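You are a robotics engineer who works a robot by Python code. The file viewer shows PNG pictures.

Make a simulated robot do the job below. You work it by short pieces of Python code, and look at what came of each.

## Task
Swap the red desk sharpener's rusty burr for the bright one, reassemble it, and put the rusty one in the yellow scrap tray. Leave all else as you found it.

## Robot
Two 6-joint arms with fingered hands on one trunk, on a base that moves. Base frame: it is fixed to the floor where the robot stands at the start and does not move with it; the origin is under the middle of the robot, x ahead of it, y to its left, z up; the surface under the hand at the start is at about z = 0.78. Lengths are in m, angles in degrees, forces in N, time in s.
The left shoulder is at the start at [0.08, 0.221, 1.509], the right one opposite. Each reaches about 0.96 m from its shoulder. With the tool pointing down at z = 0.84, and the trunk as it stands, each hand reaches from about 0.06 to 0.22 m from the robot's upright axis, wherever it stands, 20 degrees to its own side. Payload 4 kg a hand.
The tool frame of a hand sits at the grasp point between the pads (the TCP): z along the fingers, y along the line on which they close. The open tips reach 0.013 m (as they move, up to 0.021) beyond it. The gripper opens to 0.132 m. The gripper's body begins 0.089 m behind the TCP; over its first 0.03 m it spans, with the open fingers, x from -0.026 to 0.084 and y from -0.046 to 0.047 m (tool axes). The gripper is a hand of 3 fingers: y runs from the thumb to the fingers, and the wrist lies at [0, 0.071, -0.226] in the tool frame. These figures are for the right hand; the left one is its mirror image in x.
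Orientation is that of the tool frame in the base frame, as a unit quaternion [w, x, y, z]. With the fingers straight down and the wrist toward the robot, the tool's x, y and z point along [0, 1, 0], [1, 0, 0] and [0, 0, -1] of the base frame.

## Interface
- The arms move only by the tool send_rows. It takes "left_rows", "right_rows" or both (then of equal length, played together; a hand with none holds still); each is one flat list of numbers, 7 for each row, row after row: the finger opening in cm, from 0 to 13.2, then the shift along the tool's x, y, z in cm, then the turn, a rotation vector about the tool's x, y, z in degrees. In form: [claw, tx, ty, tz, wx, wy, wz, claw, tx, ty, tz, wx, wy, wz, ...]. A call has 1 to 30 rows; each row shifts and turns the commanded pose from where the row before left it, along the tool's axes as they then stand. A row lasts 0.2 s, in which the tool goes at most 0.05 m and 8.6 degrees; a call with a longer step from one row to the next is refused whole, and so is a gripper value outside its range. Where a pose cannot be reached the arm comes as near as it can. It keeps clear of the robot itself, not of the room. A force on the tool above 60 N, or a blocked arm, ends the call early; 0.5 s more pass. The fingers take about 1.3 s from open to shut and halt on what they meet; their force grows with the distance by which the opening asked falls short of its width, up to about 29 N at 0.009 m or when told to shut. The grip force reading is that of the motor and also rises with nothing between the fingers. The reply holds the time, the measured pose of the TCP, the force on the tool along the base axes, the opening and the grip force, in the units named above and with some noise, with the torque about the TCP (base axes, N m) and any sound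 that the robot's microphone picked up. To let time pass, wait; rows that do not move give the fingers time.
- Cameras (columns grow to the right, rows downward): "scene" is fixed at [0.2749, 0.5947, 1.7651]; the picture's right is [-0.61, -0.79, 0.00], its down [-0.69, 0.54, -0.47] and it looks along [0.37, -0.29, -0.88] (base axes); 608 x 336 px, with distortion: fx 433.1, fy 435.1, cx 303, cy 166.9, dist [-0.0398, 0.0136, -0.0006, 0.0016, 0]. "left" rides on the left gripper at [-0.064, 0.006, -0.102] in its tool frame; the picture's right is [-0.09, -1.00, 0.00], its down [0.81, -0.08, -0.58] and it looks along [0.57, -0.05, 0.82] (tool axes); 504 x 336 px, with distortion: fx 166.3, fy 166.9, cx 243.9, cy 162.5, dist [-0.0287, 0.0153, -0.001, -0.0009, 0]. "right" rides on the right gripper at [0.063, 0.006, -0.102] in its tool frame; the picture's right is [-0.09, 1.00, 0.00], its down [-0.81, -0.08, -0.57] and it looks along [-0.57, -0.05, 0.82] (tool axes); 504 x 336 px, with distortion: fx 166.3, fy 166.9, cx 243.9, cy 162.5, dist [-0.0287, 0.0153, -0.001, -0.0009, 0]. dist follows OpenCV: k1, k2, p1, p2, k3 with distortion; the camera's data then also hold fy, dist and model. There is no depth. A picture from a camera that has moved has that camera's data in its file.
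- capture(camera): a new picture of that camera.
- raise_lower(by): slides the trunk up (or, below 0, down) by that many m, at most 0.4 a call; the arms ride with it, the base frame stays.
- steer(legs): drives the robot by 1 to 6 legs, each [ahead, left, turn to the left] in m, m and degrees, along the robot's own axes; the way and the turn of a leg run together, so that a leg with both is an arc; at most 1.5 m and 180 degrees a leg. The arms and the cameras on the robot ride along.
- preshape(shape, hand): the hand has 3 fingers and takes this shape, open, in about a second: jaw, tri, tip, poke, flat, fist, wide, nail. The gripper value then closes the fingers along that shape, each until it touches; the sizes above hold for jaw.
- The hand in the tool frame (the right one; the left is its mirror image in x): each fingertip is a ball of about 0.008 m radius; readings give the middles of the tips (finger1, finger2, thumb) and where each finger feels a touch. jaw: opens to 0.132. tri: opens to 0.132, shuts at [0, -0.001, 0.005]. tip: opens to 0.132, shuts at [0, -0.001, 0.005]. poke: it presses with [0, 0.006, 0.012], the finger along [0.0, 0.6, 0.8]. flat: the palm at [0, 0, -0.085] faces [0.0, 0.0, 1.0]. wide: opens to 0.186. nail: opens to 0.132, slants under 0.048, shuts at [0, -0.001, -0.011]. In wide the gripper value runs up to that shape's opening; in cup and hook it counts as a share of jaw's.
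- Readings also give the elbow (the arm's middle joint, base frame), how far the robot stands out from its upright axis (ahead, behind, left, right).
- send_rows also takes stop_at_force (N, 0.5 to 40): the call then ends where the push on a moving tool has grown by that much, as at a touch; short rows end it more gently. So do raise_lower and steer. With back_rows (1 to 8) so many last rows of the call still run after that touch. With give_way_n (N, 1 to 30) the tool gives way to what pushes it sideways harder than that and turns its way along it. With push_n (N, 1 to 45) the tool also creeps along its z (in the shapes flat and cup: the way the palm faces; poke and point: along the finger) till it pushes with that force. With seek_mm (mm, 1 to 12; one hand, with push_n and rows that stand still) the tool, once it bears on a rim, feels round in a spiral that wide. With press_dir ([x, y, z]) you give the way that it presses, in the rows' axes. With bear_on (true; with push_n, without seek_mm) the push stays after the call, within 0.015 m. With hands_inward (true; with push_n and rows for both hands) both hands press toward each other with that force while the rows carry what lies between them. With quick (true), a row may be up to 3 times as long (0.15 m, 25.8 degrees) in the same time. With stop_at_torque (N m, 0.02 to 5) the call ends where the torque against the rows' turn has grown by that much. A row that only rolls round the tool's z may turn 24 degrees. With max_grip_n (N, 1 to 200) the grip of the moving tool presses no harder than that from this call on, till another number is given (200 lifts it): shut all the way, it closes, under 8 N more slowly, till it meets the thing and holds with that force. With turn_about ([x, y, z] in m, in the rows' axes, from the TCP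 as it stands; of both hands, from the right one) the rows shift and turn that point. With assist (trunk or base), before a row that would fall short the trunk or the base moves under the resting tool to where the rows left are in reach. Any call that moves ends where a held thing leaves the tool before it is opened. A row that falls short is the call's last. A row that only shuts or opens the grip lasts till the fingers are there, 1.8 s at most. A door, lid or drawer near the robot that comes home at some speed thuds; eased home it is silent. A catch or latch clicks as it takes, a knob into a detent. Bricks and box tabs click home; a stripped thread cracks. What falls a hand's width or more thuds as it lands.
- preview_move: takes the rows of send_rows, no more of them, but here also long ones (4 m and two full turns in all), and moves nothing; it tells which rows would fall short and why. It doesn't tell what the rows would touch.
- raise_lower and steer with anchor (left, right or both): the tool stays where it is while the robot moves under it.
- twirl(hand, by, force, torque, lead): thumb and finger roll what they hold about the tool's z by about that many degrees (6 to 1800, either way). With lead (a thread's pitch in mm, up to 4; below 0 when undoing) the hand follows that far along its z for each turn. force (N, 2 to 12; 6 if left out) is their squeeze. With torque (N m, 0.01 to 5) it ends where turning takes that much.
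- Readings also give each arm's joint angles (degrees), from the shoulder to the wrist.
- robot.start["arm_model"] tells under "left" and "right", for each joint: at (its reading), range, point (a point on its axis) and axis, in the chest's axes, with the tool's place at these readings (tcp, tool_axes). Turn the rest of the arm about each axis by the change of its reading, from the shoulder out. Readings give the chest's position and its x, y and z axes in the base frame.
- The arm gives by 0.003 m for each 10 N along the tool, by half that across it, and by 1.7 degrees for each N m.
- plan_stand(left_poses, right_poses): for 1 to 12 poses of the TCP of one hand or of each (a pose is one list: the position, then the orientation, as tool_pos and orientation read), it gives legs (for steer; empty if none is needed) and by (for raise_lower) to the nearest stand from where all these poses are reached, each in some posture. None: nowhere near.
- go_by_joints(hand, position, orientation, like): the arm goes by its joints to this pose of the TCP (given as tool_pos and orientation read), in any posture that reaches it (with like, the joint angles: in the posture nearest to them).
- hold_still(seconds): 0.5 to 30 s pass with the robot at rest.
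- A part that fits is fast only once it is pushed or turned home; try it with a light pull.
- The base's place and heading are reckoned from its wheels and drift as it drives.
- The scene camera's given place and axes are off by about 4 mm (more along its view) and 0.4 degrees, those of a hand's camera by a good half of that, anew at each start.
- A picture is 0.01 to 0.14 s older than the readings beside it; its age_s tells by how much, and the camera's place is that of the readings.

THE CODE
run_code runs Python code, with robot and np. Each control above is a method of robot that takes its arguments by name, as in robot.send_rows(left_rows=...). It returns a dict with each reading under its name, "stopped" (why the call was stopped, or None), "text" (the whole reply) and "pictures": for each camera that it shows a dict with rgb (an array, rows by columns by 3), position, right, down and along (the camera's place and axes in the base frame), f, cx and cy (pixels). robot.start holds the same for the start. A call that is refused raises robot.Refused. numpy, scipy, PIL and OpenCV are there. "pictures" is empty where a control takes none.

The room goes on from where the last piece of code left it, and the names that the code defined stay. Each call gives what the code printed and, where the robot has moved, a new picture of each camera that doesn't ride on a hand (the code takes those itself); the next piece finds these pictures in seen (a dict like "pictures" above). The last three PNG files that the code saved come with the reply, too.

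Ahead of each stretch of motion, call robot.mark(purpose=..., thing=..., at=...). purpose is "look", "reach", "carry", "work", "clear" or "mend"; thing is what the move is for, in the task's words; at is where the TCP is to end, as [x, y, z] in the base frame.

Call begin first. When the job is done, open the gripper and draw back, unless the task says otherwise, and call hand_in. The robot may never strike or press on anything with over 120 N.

Request:
begin()

```text
The code runs in /workdir/runs/start0.
time_s: 0.0
left_tool_pos: [0.2534, 0.7398, 0.9742]
left_orientation: [0.0, 0.707, 0.707, -0.001]
left_contact_force: [0.0, -1.6, 0.6]
left_moment: [0.02, 0.0, -0.01]
left_gripper_width: 0.1319
left_grasp_force: 0.1
left_shape: jaw
left_fingertips: [[-0.0116, 0.0738, 0.0053], [0.0118, 0.0737, 0.0047], [0.0002, -0.0755, 0.0041]]
left_joint angles: [65.0, 31.3, 0.0, 64.3, -38.3, -110.1, -73.8]
left_elbow: [0.1763, 0.428, 1.2083]
right_tool_pos: [0.5579, 0.1071, 0.97]
right_orientation: [0.0, 0.706, 0.708, -0.001]
right_contact_force: [-0.1, 0.2, 0.3]
right_moment: [-0.02, -0.03, -0.02]
right_gripper_width: 0.1316
right_grasp_force: 0.1
right_shape: jaw
right_fingertips: [[0.0113, 0.0741, 0.0045], [-0.0115, 0.0741, 0.0045], [0.0007, -0.0751, 0.0039]]
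right_joint angles: [-30.8, 47.5, 0.0, 34.2, 21.4, -115.7, 34.2]
right_elbow: [0.3386, -0.0611, 1.2795]
trunk travel left (down, up): [-0.761, 0.079]
robot x, y, heading: [-0.0033, -0.0022, 0.1]
stands out: [0.695, 0.29, 0.789, 0.316]
chest position: [0.0044, 0.0037, 1.5074]
chest axes: [[1.0, 0.0, -0.0025], [0.0, 1.0, -0.0023], [0.0025, 0.0023, 1.0]]
at 0 s; pictures: scene
```

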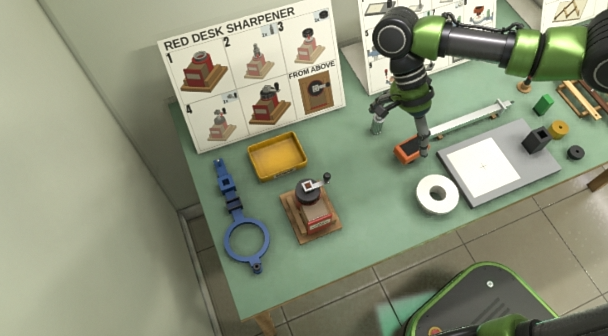

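```python
import numpy as np, cv2
from PIL import Image
print(robot.start.keys())
P=robot.start['pictures']
for k,v in P.items():
    print(k,{a:(b if a!='rgb' else b.shape) for a,b in v.items()})
def save(rgb,name,box=None,s=1):
    im=Image.fromarray(np.asarray(rgb).astype(np.uint8))
    if box: im=im.crop(box)
    im=im.resize((int(im.width*s),int(im.height*s)),Image.LANCZOS)
    im.save(name)
sc=P['scene']['rgb']
save(sc,'a.png',(150,0,370,165),6)
save(sc,'b.png',(200,100,450,290),5)
l=robot.capture(camera='left'); r=robot.capture(camera='right')
print(l.keys())
im=np.vstack([l['pictures']['left']['rgb'],r['pictures']['right']['rgb']])
save(im,'c.png',None,2)
print(robot.start['arm_model'])
```

```text
dict_keys(['stopped', 'text', 'time_s', 'left_tool_pos', 'left_orientation', 'left_contact_force', 'left_moment', 'left_gripper_width', 'left_grasp_force', 'left_shape', 'left_fingertips', 'left_joint angles', 'left_elbow', 'right_tool_pos', 'right_orientation', 'right_contact_force', 'right_moment', 'right_gripper_width', 'right_grasp_force', 'right_shape', 'right_fingertips', 'right_joint angles', 'right_elbow', 'trunk travel left (down, up)', 'robot x, y, heading', 'stands out', 'chest position', 'chest axes', 'pictures', 'arm_model'])
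scene {'position': array([0.2749, 0.5947, 1.7651]), 'right': array([-0.6141, -0.7893,  0.    ]), 'down': array([-0.6948,  0.5406, -0.4743]), 'along': array([ 0.3744, -0.2913, -0.8803]), 'f': 433.1, 'cx': 303.0, 'cy': 166.9, 'fy': 435.1, 'dist': array([-0.0398,  0.0136, -0.0006,  0.0016,  0.    ]), 'model': 'radial', 'age_s': 0.088, 'rgb': (336, 608, 3)}
right {'position': array([0.5619, 0.1699, 1.0717]), 'right': array([ 9.956e-01, -9.390e-02, -5.000e-04]), 'down': array([-0.0765, -0.8135,  0.5764]), 'along': array([-0.0546, -0.5739, -0.8172]), 'f': 166.3, 'cx': 243.9, 'cy': 162.5, 'fy': 166.9, 'dist': array([-0.0287,  0.0153, -0.001 , -0.0009,  0.    ]), 'model': 'radial', 'age_s': 0.047, 'rgb': (336, 504, 3)}
left {'position': array([0.2599, 0.678 , 1.0763]), 'right': array([-9.958e-01, -9.170e-02,  8.000e-04]), 'down': array([-0.0747,  0.8159,  0.5734]), 'along': array([-0.0533,  0.5709, -0.8193]), 'f': 166.3, 'cx': 243.9, 'cy': 162.5, 'fy': 166.9, 'dist': array([-0.0287,  0.0153, -0.001 , -0.0009,  0.    ]), 'model': 'radial', 'age_s': 0.02, 'rgb': (336, 504, 3)}
dict_keys(['stopped', 'text', 'taken', 'pictures'])
{'left': {'at': [64.99, 31.25, 0.0, 64.31, -38.27, -110.09, -73.85], 'range': [[-107.0, 107.0], [-66.0, 124.0], [0.0, 0.0], [2.0, 147.0], [-164.0, 164.0], [-115.0, 115.0], [-172.0, 172.0]], 'point': [[0.0759, 0.2171, 0.1044], [0.0762, 0.2173, 0.0008], [0.1011, 0.2704, -0.0952], [0.1729, 0.4237, -0.2993], [0.2206, 0.5259, -0.3261], [0.3184, 0.7356, -0.3028], [0.2736, 0.7358, -0.3567]], 'axis': [[-0.0025, -0.0023, 1.0], [0.9063, -0.4227, 0.0013], [0.0, 0.0, 0.0], [0.9063, -0.4227, 0.0013], [-0.4205, -0.9018, -0.1001], [0.7384, -0.276, -0.6153], [0.6396, -0.0027, 0.7687]], 'slides': [False, False, False, False, False, False, False], 'tcp': [0.2486, 0.7364, -0.5288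], 'tool_axes': [[-0.0001, 1.0, 0.0035], [1.0, 0.0, 0.0042], [0.0042, 0.0035, -1.0]]}, 'right': {'at': [-30.81, 47.49, 0.0, 34.21, 21.45, -115.74, 34.23], 'range': [[-107.0, 107.0], [-66.0, 124.0], [0.0, 0.0], [2.0, 147.0], [-164.0, 164.0], [-115.0, 115.0], [-172.0, 172.0]], 'point': [[0.0759, -0.2246, 0.1034], [0.0762, -0.2243, -0.0002], [0.1476, -0.1817, -0.0759], [0.3362, -0.0691, -0.2246], [0.4246, -0.0163, -0.2776], [0.6224, 0.1017, -0.3104], [0.5776, 0.1019, -0.3642]], 'axis': [[0.0025, 0.0023, -1.0], [0.5123, -0.8588, -0.0007], [0.0, 0.0, 0.0], [0.5123, -0.8588, -0.0007], [0.8502, 0.5072, -0.141], [0.4323, -0.8256, -0.3627], [-0.6398, 0.0026, -0.7685]], 'slides': [False, False, False, False, False, False, False], 'tcp': [0.5525, 0.1024, -0.5363], 'tool_axes': [[-0.0001, 1.0, 0.0034], [1.0, 0.0001, 0.0039], [0.0039, 0.0034, -1.0]]}}
at 0 s; pictures: a.png, b.png, c.png
```

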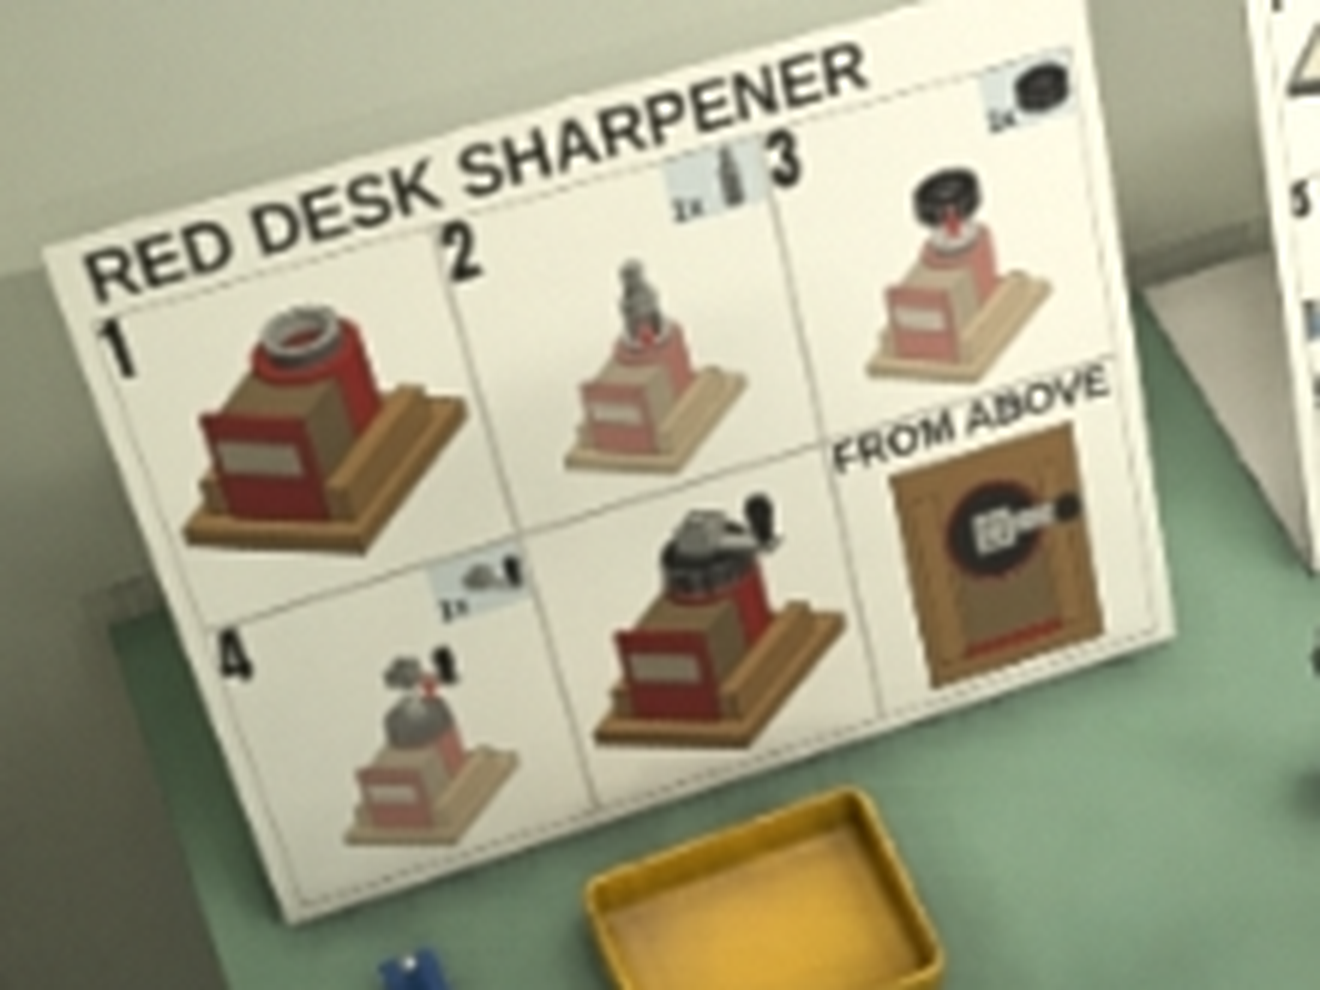

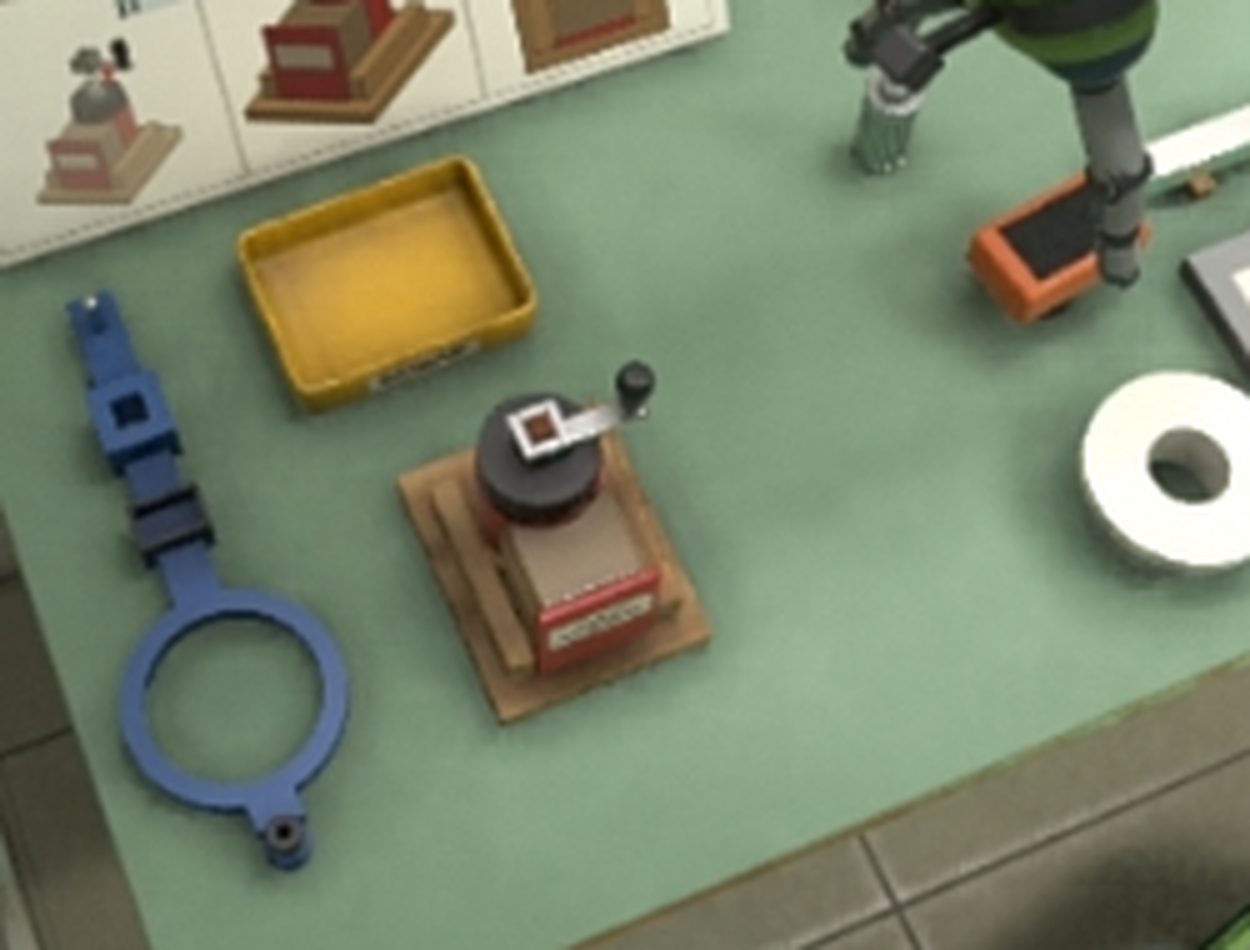

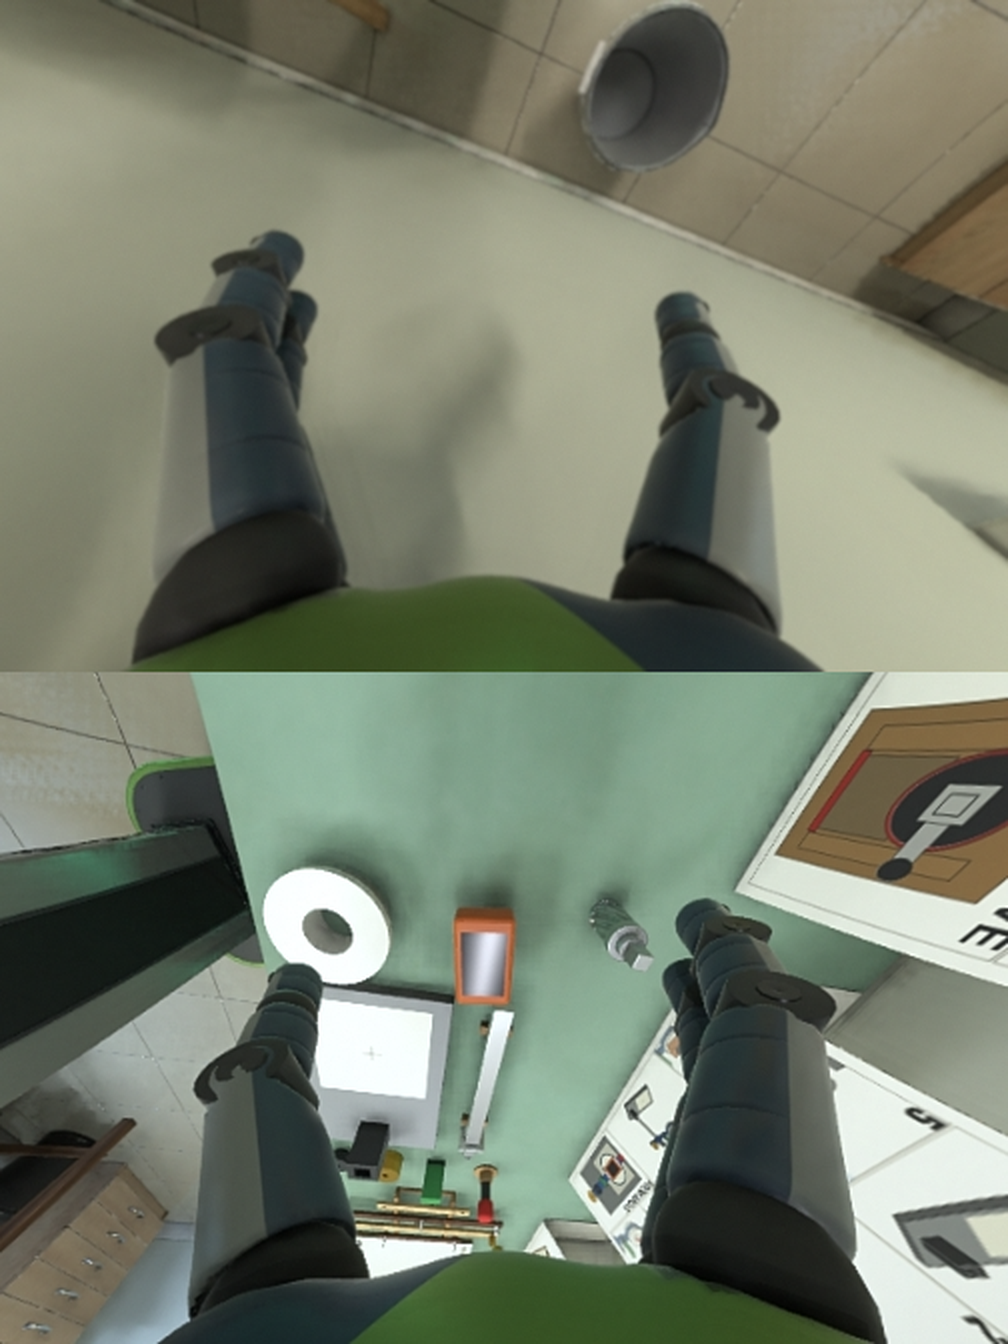

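```python
from scipy.spatial.transform import Rotation as Rot
def K(c): return np.array([[c['f'],0,c['cx']],[0,c['fy'],c['cy']],[0,0,1.]])
def Rc(c): return np.array([c['right'],c['down'],c['along']])
def ray(c,u,v):
    p=cv2.undistortPoints(np.array([[[u,v]]],float),K(c),np.array(c['dist'],float))[0,0]
    d=Rc(c).T@np.array([p[0],p[1],1.]); return d/np.linalg.norm(d)
def onz(c,u,v,z):
    d=ray(c,u,v); o=np.array(c['position']); return o+d*(z-o[2])/d[2]
def proj(c,X):
    X=np.atleast_2d(X).astype(float); Y=(X-np.array(c['position']))@Rc(c).T
    return cv2.projectPoints(Y,np.zeros(3),np.zeros(3),K(c),np.array(c['dist'],float))[0][:,0]
def tri(obs):
    A=np.zeros((3,3));b=np.zeros(3)
    for c,u,v in obs:
        d=ray(c,u,v);M=np.eye(3)-np.outer(d,d);A+=M;b+=M@np.array(c['position'])
    X=np.linalg.solve(A,b)
    return X,[np.round(proj(c,X)[0]-[u,v],1) for c,u,v in obs]
def cap(cam,n=6):
    cs=[robot.capture(camera=cam)['pictures'][cam] for i in range(n)]
    c=dict(cs[-1]); c['rgb']=np.mean([x['rgb'].astype(float) for x in cs],0)
    for k in ['position','right','down','along']: c[k]=np.mean([x[k] for x in cs],0)
    return c
def zoom(c,name,box,s,grid=10,pts=None,gam=1.0):
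    a=(np.clip(c['rgb']/255.,0,1)**gam*255).astype(np.float32)
    x0,y0,x1,y1=box
    M=np.array([[s,0,-x0*s],[0,s,-y0*s]],float)
    im=cv2.warpAffine(a,M,(int((x1-x0)*s),int((y1-y0)*s)),flags=cv2.INTER_CUBIC)
    im=np.clip(im,0,255).astype(np.uint8).copy()
    if grid:
        for x in range((x0//grid+1)*grid,x1,grid):
            X=int((x-x0)*s); cv2.line(im,(X,0),(X,8),(255,0,0),1); cv2.putText(im,str(x),(X-12,20),0,0.4,(255,0,0),1)
        for y in range((y0//grid+1)*grid,y1,grid):
            Y=int((y-y0)*s); cv2.line(im,(0,Y),(8,Y),(255,0,0),1); cv2.putText(im,str(y),(10,Y+4),0,0.4,(255,0,0),1)
    if pts is not None:
        for p in pts: cv2.circle(im,(int(round((p[0]-x0)*s)),int(round((p[1]-y0)*s))),2,(0,255,255),-1)
    if name: Image.fromarray(im).save(name)
    return im
S0=cap('scene',12); R0=cap('right',8)
zoom(S0,'a.png',(270,160,350,250),12)
zoom(S0,'b.png',(235,5,345,120),10)
zoom(R0,'c.png',(270,90,360,170),12)
for n,(u,v) in dict(edge1=(240,317),edge2=(450,232),edge3=(608,168),tray=(277,157),baseFL=(301,243),baseFR=(342,227),baseBL=(280,197),burr=(376,131)).items():
    print(n,onz(S0,u,v,0.78))
```

```text
edge1 [0.4852794  0.60614025 0.78      ]
edge2 [0.33776108 0.09893848 0.78      ]
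edge3 [ 0.20126614 -0.35848096  0.78      ]
tray [0.75877361 0.30444139 0.78      ]
baseFL [0.53622126 0.39743845 0.78      ]
baseFR [0.50714573 0.29511821 0.78      ]
baseBL [0.66213161 0.36606778 0.78      ]
burr [0.65927421 0.04541205 0.78      ]
at 0 s; pictures: a.png, b.png, c.png
```

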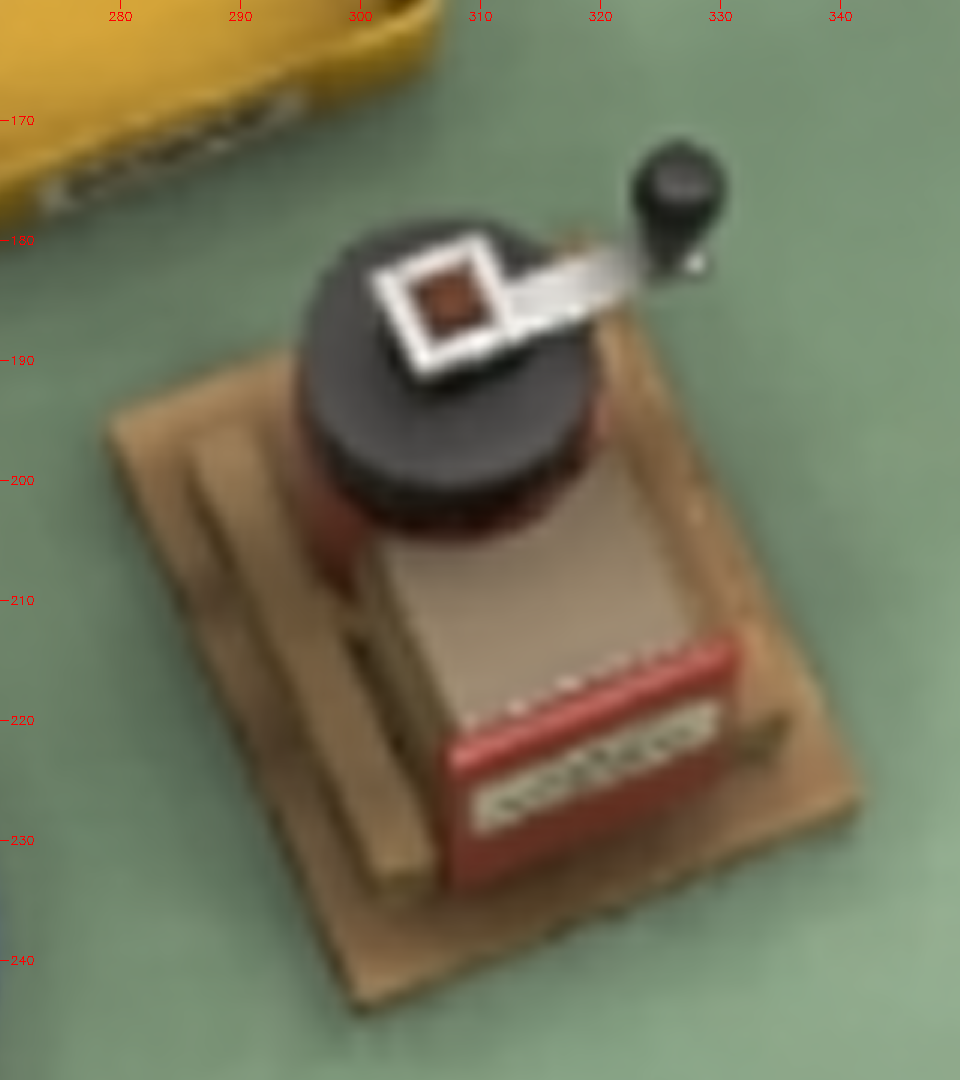

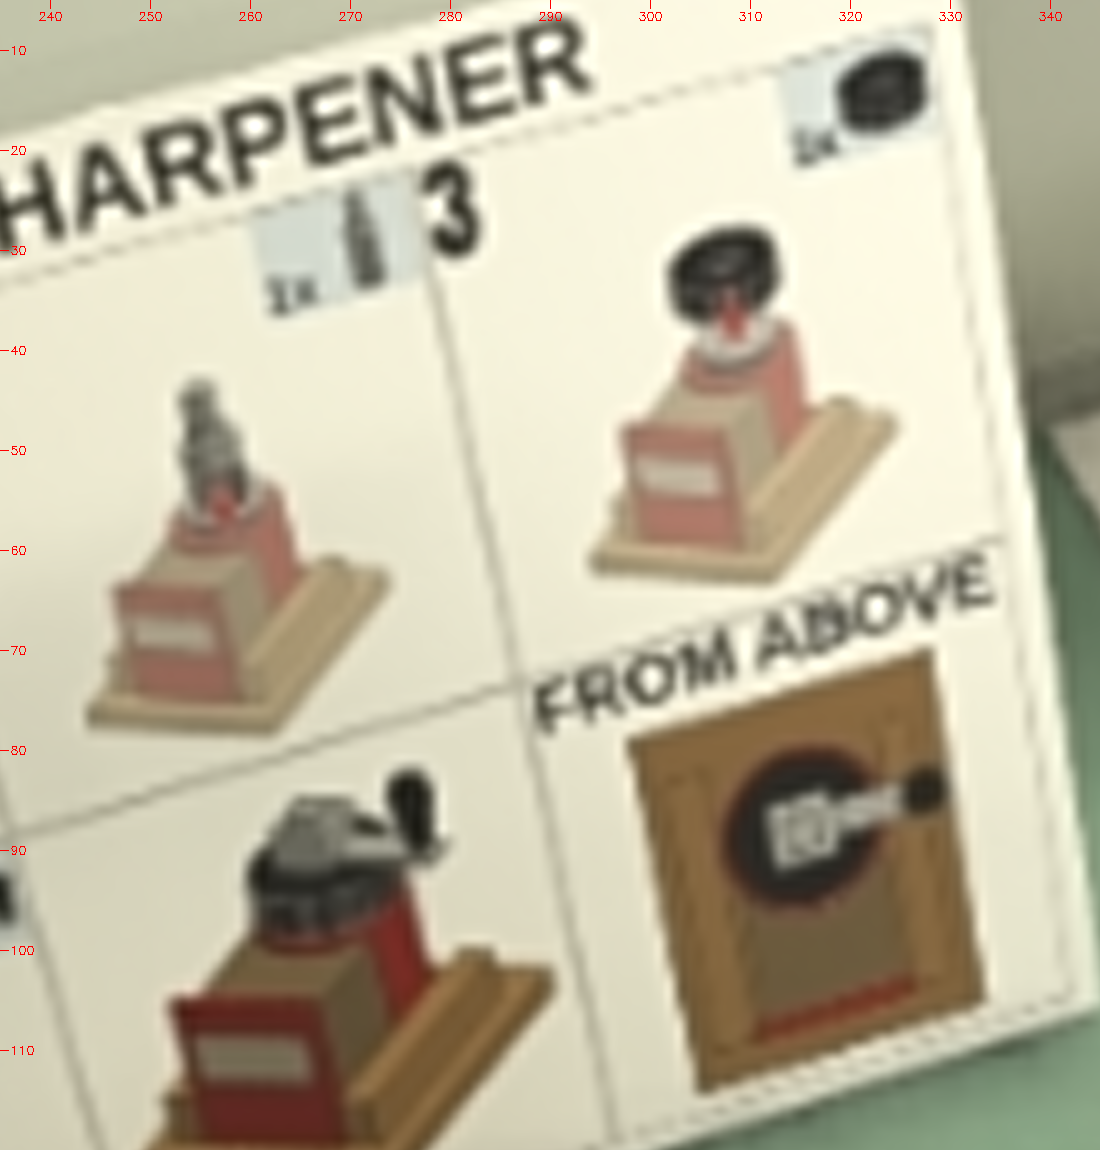

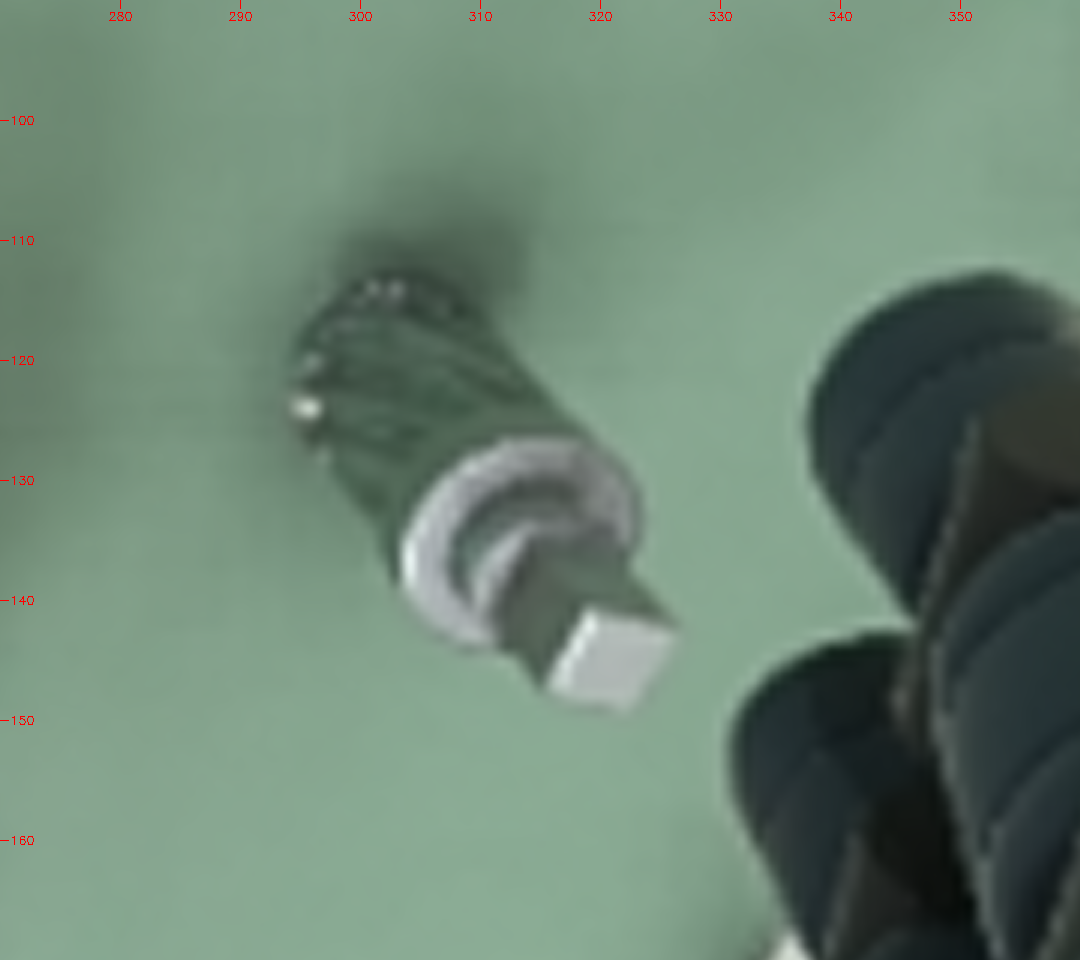

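```python
from scipy.optimize import least_squares
AM=robot.start['arm_model']
def fk(h,q,chest=None,allp=False):
    m=AM[h]; T=np.eye(4); pts=[]
    for i in range(7):
        p=np.array(m['point'][i]); pts.append(T[:3,:3]@p+T[:3,3])
        a=np.array(m['axis'][i],float)
        if np.linalg.norm(a)<.1: continue
        R=Rot.from_rotvec(a/np.linalg.norm(a)*np.radians(q[i]-m['at'][i])).as_matrix()
        Ti=np.eye(4);Ti[:3,:3]=R;Ti[:3,3]=p-R@p;T=T@Ti
    p=T[:3,:3]@np.array(m['tcp'])+T[:3,3]; R=T[:3,:3]@np.array(m['tool_axes']).T
    cp,cR=chest if chest else CH
    if allp: return [cR@x+cp for x in pts]+[cR@p+cp]
    return cR@p+cp,cR@R
CH=(np.array(robot.start['chest position']),np.array(robot.start['chest axes']).T)
def Q2R(q): return Rot.from_quat([q[1],q[2],q[3],q[0]]).as_matrix()
def R2Q(R):
    q=Rot.from_matrix(R).as_quat(); return [q[3],q[0],q[1],q[2]]
for h in ['left','right']:
    p,R=fk(h,robot.start[h+'_joint angles']); print(p,robot.start[h+'_tool_pos']); print(R.round(3))
idx=[0,1,3,4,5,6]
def ik(h,p,R,q0,chest=None):
    rg=np.array(AM[h]['range'])[idx]
    def f(x):
        q=np.zeros(7);q[idx]=x;pp,RR=fk(h,q,chest)
        return np.r_[(pp-p)*100,Rot.from_matrix(RR@R.T).as_rotvec()*20]
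    x0=np.clip(np.array(q0)[idx],rg[:,0]+.01,rg[:,1]-.01)
    s=least_squares(f,x0,bounds=(rg[:,0],rg[:,1]))
    q=np.zeros(7);q[idx]=s.x; return q,np.linalg.norm(s.fun)
def Rdown(yaw):
    # yaw = heading of tool y in base frame
    a=np.radians(yaw); y=np.array([np.cos(a),np.sin(a),0]); z=np.array([0,0,-1.]); return np.array([np.cross(y,z),y,z]).T
zoom(S0,'a.png',(330,80,480,220),7)
zoom(R0,'b.png',(110,80,400,200),4)
zoom(R0,'c.png',(360,0,504,160),7)
```

```text
[0.25164876 0.73938598 0.97673954] [0.2534, 0.7398, 0.9742]
[[-0.001  1.     0.001]
 [ 1.     0.001  0.002]
 [ 0.002  0.001 -1.   ]]
[0.55588001 0.10476074 0.96946419] [0.5579, 0.1071, 0.97]
[[-0.     1.     0.002]
 [ 1.     0.     0.001]
 [ 0.001  0.002 -1.   ]]
at 0 s; pictures: a.png, b.png, c.png
```

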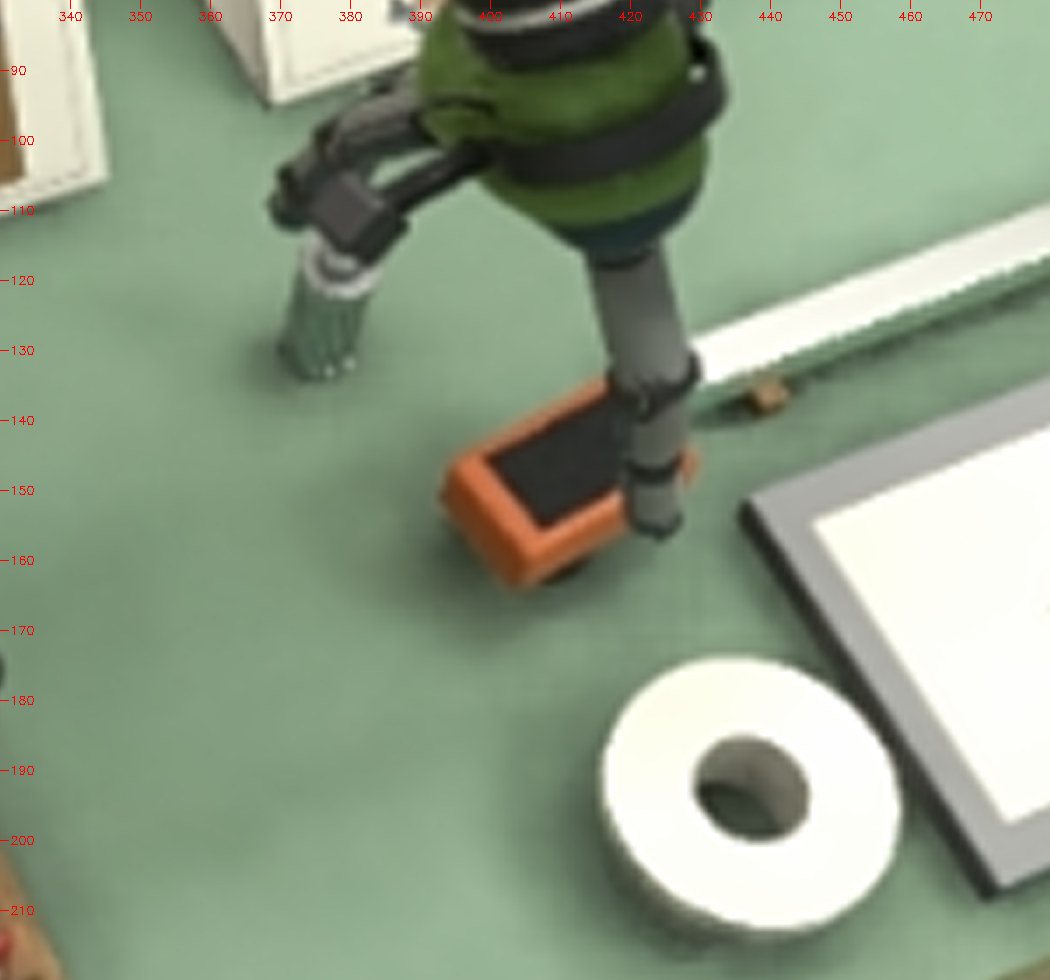

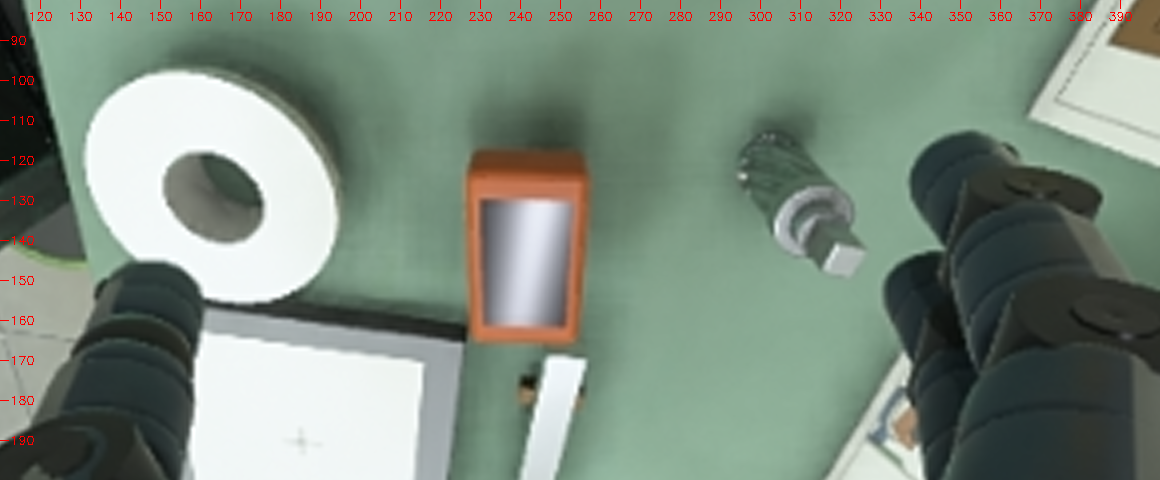

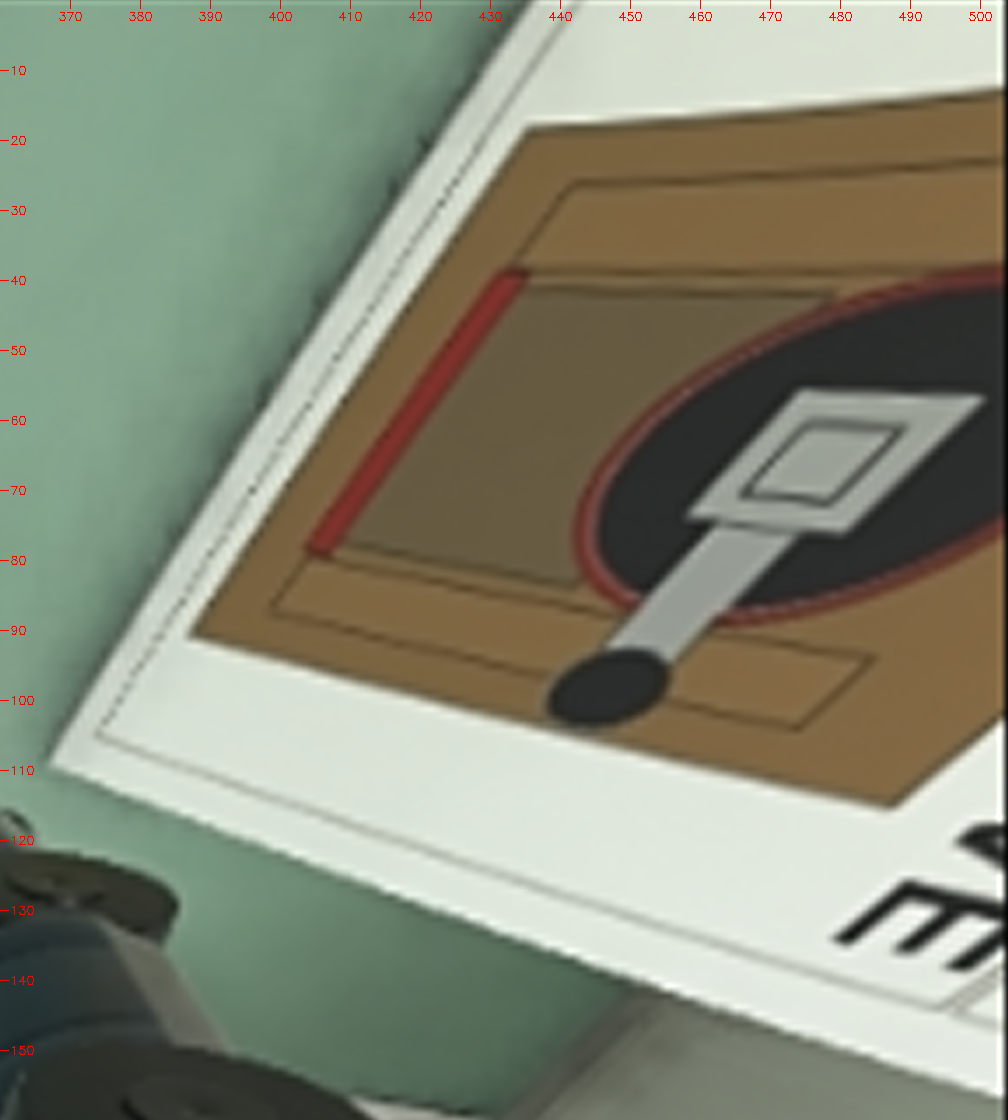

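```python
np.set_printoptions(precision=4,suppress=True)
print('board corner',tri([(S0,345.3,105.3),(R0,366.8,109.2)]))
print('ring hole',tri([(S0,437.3,192.6),(R0,163.3,129.3)]))
print('plate corner',tri([(S0,437,151),(R0,225.8,165.5)]))
print('burr bottom',tri([(S0,375.8,129.5),(R0,303.3,121)]))
print('burr shoulder',tri([(S0,378.8,117.5),(R0,313.5,135)]))
# vertical axis estimate of the burr
for z in [0.78,0.83,0.835,0.84,0.86,0.87]:
    print(z,onz(R0,303.3,121,z),onz(R0,313.5,135,z),onz(R0,321,145,z))
print('sharpener')
for z in [0.79,0.87,0.88,0.89,0.9,0.91]:
    print(z,onz(S0,307.3,185.3,z),onz(S0,307,189.5,z),onz(S0,326.5,175.5,z))
for (u,v) in [(278.6,195.5),(300.3,243.3),(341.8,226.5),(319,179.3)]: print(onz(S0,u,v,0.79))
```

```text
board corner (array([0.7755, 0.0552, 0.7753]), [array([-0.2,  0.8]), array([0.9, 1. ])])
ring hole (array([0.4224, 0.0723, 0.8239]), [array([-0.1,  0. ]), array([-0. ,  0.2])])
plate corner (array([ 0.5076, -0.0225,  0.805 ]), [array([-0.2,  0.3]), array([0.1, 0.5])])
burr bottom (array([0.6482, 0.0626, 0.8161]), [array([0.3, 0.1]), array([ 0.4, -0.2])])
burr shoulder (array([0.6433, 0.069 , 0.8797]), [array([0.5, 0.6]), array([1.6, 0. ])])
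0.78 [0.6596 0.0472 0.78  ] [0.6825 0.0169 0.78  ] [ 0.7008 -0.0068  0.78  ]
0.83 [0.6429 0.0682 0.83  ] [0.6618 0.0431 0.83  ] [0.677  0.0234 0.83  ]
0.835 [0.6412 0.0703 0.835 ] [0.6597 0.0457 0.835 ] [0.6746 0.0265 0.835 ]
0.84 [0.6395 0.0724 0.84  ] [0.6577 0.0484 0.84  ] [0.6722 0.0295 0.84  ]
0.86 [0.6328 0.0808 0.86  ] [0.6494 0.0589 0.86  ] [0.6627 0.0416 0.86  ]
0.87 [0.6295 0.085  0.87  ] [0.6453 0.0641 0.87  ] [0.658  0.0477 0.87  ]
sharpener
0.79 [0.642  0.2955 0.79  ] [0.6333 0.3032 0.79  ] [0.6337 0.2402 0.79  ]
0.87 [0.6118 0.32   0.87  ] [0.6039 0.3271 0.87  ] [0.6042 0.2693 0.87  ]
0.88 [0.6081 0.3231 0.88  ] [0.6002 0.3301 0.88  ] [0.6006 0.2729 0.88  ]
0.89 [0.6043 0.3262 0.89  ] [0.5966 0.3331 0.89  ] [0.5969 0.2766 0.89  ]
0.9 [0.6005 0.3292 0.9   ] [0.5929 0.3361 0.9   ] [0.5932 0.2802 0.9   ]
0.91 [0.5968 0.3323 0.91  ] [0.5892 0.3391 0.91  ] [0.5895 0.2838 0.91  ]
[0.6636 0.3687 0.79  ]
[0.534  0.4012 0.79  ]
[0.506  0.2977 0.79  ]
[0.637  0.2619 0.79  ]
at 0 s; pictures: none, as the robot has not moved
```

```python
for (u,v) in [(301,182.7),(310.3,179.3),(314.3,188),(305,191.8)]: print(onz(S0,u,v,0.892))
print('tray',[onz(S0,u,v,0.80) for u,v in [(247.6,148),(293,131),(307.5,159),(261,179.5)]])
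print('board',[onz(S0,u,v,0.78) for u,v in [(198,153.5),(345.3,105.3)]])
st={'sharp':(0.6035,0.327,0.88),'sharpup':(0.6035,0.327,0.98),'burr':(0.66,0.047,0.86),'tray':(0.74,0.32,0.87),'put1':(0.60,0.18,0.79),'put2':(0.50,0.2,0.79)}
for h in ['left','right']:
  for dz in [0,-0.1,-0.2]:
    ch=(CH[0]+[0,0,dz],CH[1])
    for yaw in [-15,75,165,-105]:
        print(h,dz,yaw)
        for n,p in st.items():
            best=None
            for q0 in [[0,40,0,60,0,-90,0],[0,40,0,60,0,-40,170],[0,40,0,60,0,-40,-170],[0,40,0,60,0,-60,90],[0,40,0,60,0,-60,-90]]:
                q,e=ik(h,np.array(p),Rdown(yaw),q0,ch)
                if best is None or e<best[1]-1e-3: best=(q,e)
                if e<1e-2: break
            print('   ',n,best[0].round(0),round(best[1],2))
```

```text
6.   0.  15. 164. 115. 155.] 3.32
    burr [-17.  51.   0.  12.   1. -93.   1.] 5.07
    tray [  7.  53.   0.  12. -14. -87. -18.] 8.05
    put1 [ -6.  44.   0.  12.  -6. -89.  -7.] 3.27
    put2 [  -5.   24.    0.   44.   -7. -107.  -10.] 0.0
left 0 75
    sharp [  18.   35.    0.   42.   33. -100.   56.] 0.0
    sharpup [  18.   31.    0.   66.   37. -115.   68.] 0.28
    burr [-10.  49.   0.  12.  43. -69.  66.] 1.29
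    tray [ 13.  52.   0.  12.  35. -75.  49.] 6.21
    put1 [  3.  42.   0.  12.  40. -72.  53.] 0.59
    put2 [  6.  13.   0.  60.  37. -90.  63.] 0.0
left 0 165
    sharp [ 15.  14.   0.  74.  23. -55. 142.] 0.0
    sharpup [ 15.  15.   0.  90.  20. -70. 149.] 0.0
    burr [ -18.   28.    0.   50.   -6.  -38. -172.] 0.81
    tray [ 11.  50.   0.  12.  36. -28. 127.] 0.71
    put1 [ -3.  16.   0.  56.  14. -34. 159.] 0.0
    put2 [ -0.  -2.   0.  78.  15. -39. 157.] 0.0
left 0 -105
    sharp [   4.   21.    0.   65.  -39.  -74. -102.] 0.0
    sharpup [   4.   20.    0.   83.  -37.  -88. -113.] 0.0
    burr [-23.  49.   0.  12. -42. -70. -64.] 1.53
    tray [  3.  50.   0.  12. -48. -53. -81.] 3.08
    put1 [-12.  31.   0.  32. -44. -68. -74.] 0.0
    put2 [-13.   8.   0.  67. -41. -77. -82.] 0.0
left -0.1 -15
    sharp [  8.  56.   0.  15. 164. 115. 155.] 3.32
    sharpup [   9.   24.    0.   84.  -24. -115.  -42.] 11.97
    burr [ -17.   59.    0.   12.    1. -107.    2.] 1.79
    tray [   6.   60.    0.   12.  -14. -100.  -20.] 4.9
    put1 [  -6.   41.    0.   33.   -6. -113.  -10.] 0.0
    put2 [  -4.   13.    0.   74.   -8. -115.  -14.] 5.16
left -0.1 75
    sharp [  18.   31.    0.   66.   37. -115.   68.] 0.28
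    sharpup [  18.   28.    0.   83.   42. -115.   81.] 5.18
    burr [-10.  39.   0.  47.  40. -91.  84.] 0.0
    tray [ 14.  60.   0.  12.  34. -87.  55.] 2.9
    put1 [  3.  27.   0.  57.  38. -97.  72.] 0.0
    put2 [   6.    9.    0.   83.   38. -105.   75.] 0.0
left -0.1 165
    sharp [ 15.  15.   0.  90.  20. -70. 149.] 0.0
    sharpup [ 15.  19.   0. 102.  19. -85. 154.] 0.0
    burr [ -18.   24.    0.   72.   -6.  -57. -172.] 1.37
    tray [ 11.  38.   0.  52.  20. -55. 147.] 0.0
    put1 [ -3.  11.   0.  80.  10. -52. 165.] 0.0
    put2 [ -0.  -5.   0.  99.  11. -55. 162.] 0.0
left -0.1 -105
    sharp [   4.   20.    0.   83.  -37.  -88. -113.] 0.0
    sharpup [   4.   24.    0.   94.  -38. -100. -122.] 0.0
    burr [-23.  41.   0.  45. -40. -92. -81.] 0.0
    tray [  3.  50.   0.  29. -41. -70. -97.] 0.0
    put1 [-12.  22.   0.  65. -40. -86. -90.] 0.0
    put2 [-13.   5.   0.  88. -40. -91. -94.] 0.0
left -0.2 -15
    sharp [   9.   24.    0.   84.  -24. -115.  -42.] 11.97
    sharpup [   8.   21.    0.  102.  -33. -115.  -51.] 16.37
    burr [ -17.   71.    0.    2.    1. -114.    2.] 0.45
    tray [   6.   68.    0.   12.  -15. -112.  -23.] 2.67
    put1 [  -6.   63.    0.    2.   -6. -113.   -9.] 3.84
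    put2 [  -4.    1.    0.  102.  -10. -115.  -17.] 10.66
left -0.2 75
    sharp [  18.   28.    0.   83.   42. -115.   81.] 5.18
    sharpup [  19.   29.    0.   96.   51. -115.   94.] 8.97
    burr [ -10.   39.    0.   65.   41. -104.   95.] 0.0
    tray [ 14.  67.   0.  12.  35. -98.  60.] 0.55
    put1 [   3.   25.    0.   76.   41. -110.   84.] 0.0
    put2 [   6.    9.    0.   99.   42. -115.   86.] 0.86
left -0.2 165
    sharp [ 15.  19.   0. 102.  19. -85. 154.] 0.0
    sharpup [ 15.  27.   0. 108.  19. -99. 159.] 0.0
    burr [ -18.   27.    0.   85.   -6.  -72. -172.] 1.85
    tray [ 11.  39.   0.  67.  18. -70. 153.] 0.0
    put1 [ -3.  12.   0.  96.   8. -68. 168.] 0.0
    put2 [ -0.  -3.   0. 114.  10. -72. 166.] 0.0
left -0.2 -105
    sharp [   4.   24.    0.   94.  -38. -100. -122.] 0.0
    sharpup [   4.   31.    0.  101.  -40. -111. -131.] 0.0
    burr [ -23.   40.    0.   63.  -41. -105.  -92.] 0.0
    tray [   3.   47.    0.   53.  -38.  -86. -110.] 0.0
    put1 [ -12.   21.    0.   82.  -41.  -99. -101.] 0.0
    put2 [ -13.    6.    0.  104.  -41. -103. -104.] 0.0
right 0 -15
    sharp [-43.  54.   0.  12.  33. -69.  44.] 11.8
    sharpup [-42.  62.   0.  12.  33. -80.  49.] 8.6
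    burr [-21.  51.   0.  12.  22. -85.  30.] 6.2
    tray [-37.  55.   0.  12.  32. -63.  37.] 18.96
    put1 [-34.  46.   0.  12.  29. -70.  35.] 9.66
    put2 [-40.  45.   0.  12.  32. -73.  41.] 5.7
right 0 75
    sharp [-48.  55.   0.  12. -17. -78. -21.] 13.17
    sharpup [-48.  62.   0.  12. -17. -90. -24.] 10.12
    burr [-29.  51.   0.  12. -27. -82. -37.] 5.75
    tray [-41.  56.   0.  12. -21. -68. -25.] 19.69
    put1 [-40.  47.   0.  12. -21. -74. -25.] 10.26
    put2 [-48.  45.   0.  12. -17. -81. -21.] 6.89
right 0 165
    sharp [-50.  53.   0.  12. -51. -43. -82.] 8.25
    sharpup [-51.  60.   0.  12. -44. -53. -92.] 4.64
    burr [ -29.   48.    0.   12.  -46.  -39. -105.] 0.05
    tray [-42.  53.   0.  12. -57. -32. -81.] 15.12
    put1 [-42.  44.   0.  12. -56. -37. -82.] 5.39
    put2 [-51.  42.   0.  12. -53. -46. -79.] 2.02
right 0 -105
    sharp [-44.  52.   0.  12.  45. -25. 114.] 6.63
    sharpup [-44.  60.   0.  12.  33. -36. 128.] 2.8
    burr [-20.  49.   0.  12.  48. -45.  94.] 0.67
    tray [-38.  53.   0.  12.  57. -22.  96.] 14.34
    put1 [-34.  43.   0.  12.  56. -28.  94.] 4.64
    put2 [-41.  41.   0.  12.  51. -27. 106.] 0.41
right -0.1 -15
    sharp [-42.  62.   0.  12.  33. -80.  49.] 8.6
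    sharpup [-42.  69.   0.  12.  33. -90.  54.] 6.4
    burr [-21.  59.   0.  12.  23. -98.  34.] 2.9
    tray [-36.  62.   0.  12.  31. -71.  41.] 15.62
    put1 [-33.  54.   0.  12.  29. -83.  40.] 5.58
    put2 [-40.  52.   0.  12.  32. -87.  46.] 1.54
right -0.1 75
    sharp [-48.  62.   0.  12. -17. -90. -24.] 10.12
    sharpup [ -49.   70.    0.   12.  -17. -101.  -26.] 8.02
    burr [-29.  59.   0.  12. -28. -95. -42.] 2.4
    tray [-41.  62.   0.  12. -21. -77. -28.] 16.45
    put1 [-41.  54.   0.  12. -21. -88. -29.] 6.25
    put2 [-48.  53.   0.  12. -17. -95. -24.] 2.88
right -0.1 165
    sharp [-51.  60.   0.  12. -44. -53. -92.] 4.64
    sharpup [ -51.   68.    0.   12.  -40.  -63. -100.] 2.2
    burr [ -29.   34.    0.   56.  -30.  -63. -129.] 0.0
    tray [-42.  60.   0.  12. -49. -39. -92.] 11.23
    put1 [-43.  51.   0.  12. -46. -49. -95.] 0.64
    put2 [ -51.   32.    0.   48.  -40.  -68. -102.] 0.0
right -0.1 -105
    sharp [-44.  60.   0.  12.  33. -36. 128.] 2.8
    sharpup [-44.  68.   0.  12.  27. -47. 136.] 0.25
    burr [-20.  37.   0.  52.  35. -68. 117.] 0.0
    tray [-37.  60.   0.  12.  45. -29. 110.] 10.31
    put1 [-34.  46.   0.  23.  38. -44. 116.] 0.0
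    put2 [-41.  26.   0.  59.  27. -53. 136.] 0.0
right -0.2 -15
    sharp [-42.  69.   0.  12.  33. -90.  54.] 6.4
    sharpup [-42.  77.   0.  12.  34. -99.  59.] 5.12
    burr [ -21.   66.    0.   12.   24. -110.   38.] 0.5
    tray [-36.  69.   0.  12.  30. -80.  45.] 13.29
    put1 [-33.  61.   0.  12.  29. -96.  45.] 2.53
    put2 [ -40.   45.    0.   42.   34. -110.   60.] 0.0
right -0.2 75
    sharp [ -49.   70.    0.   12.  -17. -101.  -26.] 8.02
    sharpup [ -49.   77.    0.   12.  -18. -110.  -29.] 6.8
    burr [ -29.   64.    0.   16.  -29. -108.  -48.] 0.0
    tray [-42.  69.   0.  12. -21. -86. -30.] 14.18
    put1 [ -41.   62.    0.   12.  -22. -100.  -33.] 3.25
    put2 [ -48.   55.    0.   22.  -18. -113.  -29.] 0.0
right -0.2 165
    sharp [ -51.   68.    0.   12.  -40.  -63. -100.] 2.2
    sharpup [ -51.   76.    0.   12.  -38.  -72. -107.] 0.78
    burr [ -29.   35.    0.   72.  -27.  -77. -137.] 0.0
    tray [ -43.   67.    0.   12.  -43.  -47. -101.] 8.48
    put1 [ -43.   41.    0.   50.  -35.  -71. -116.] 0.0
    put2 [ -51.   30.    0.   69.  -36.  -82. -114.] 0.0
right -0.2 -105
    sharp [-44.  68.   0.  12.  27. -47. 136.] 0.25
    sharpup [-44.  64.   0.  38.  21. -67. 146.] 0.0
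    burr [-20.  37.   0.  69.  32. -82. 127.] 0.0
    tray [-37.  67.   0.  12.  36. -37. 121.] 7.47
    put1 [-34.  37.   0.  56.  28. -64. 133.] 0.0
    put2 [-41.  25.   0.  77.  23. -68. 144.] 0.0
at 0 s; pictures: none, as the robot has not moved
```

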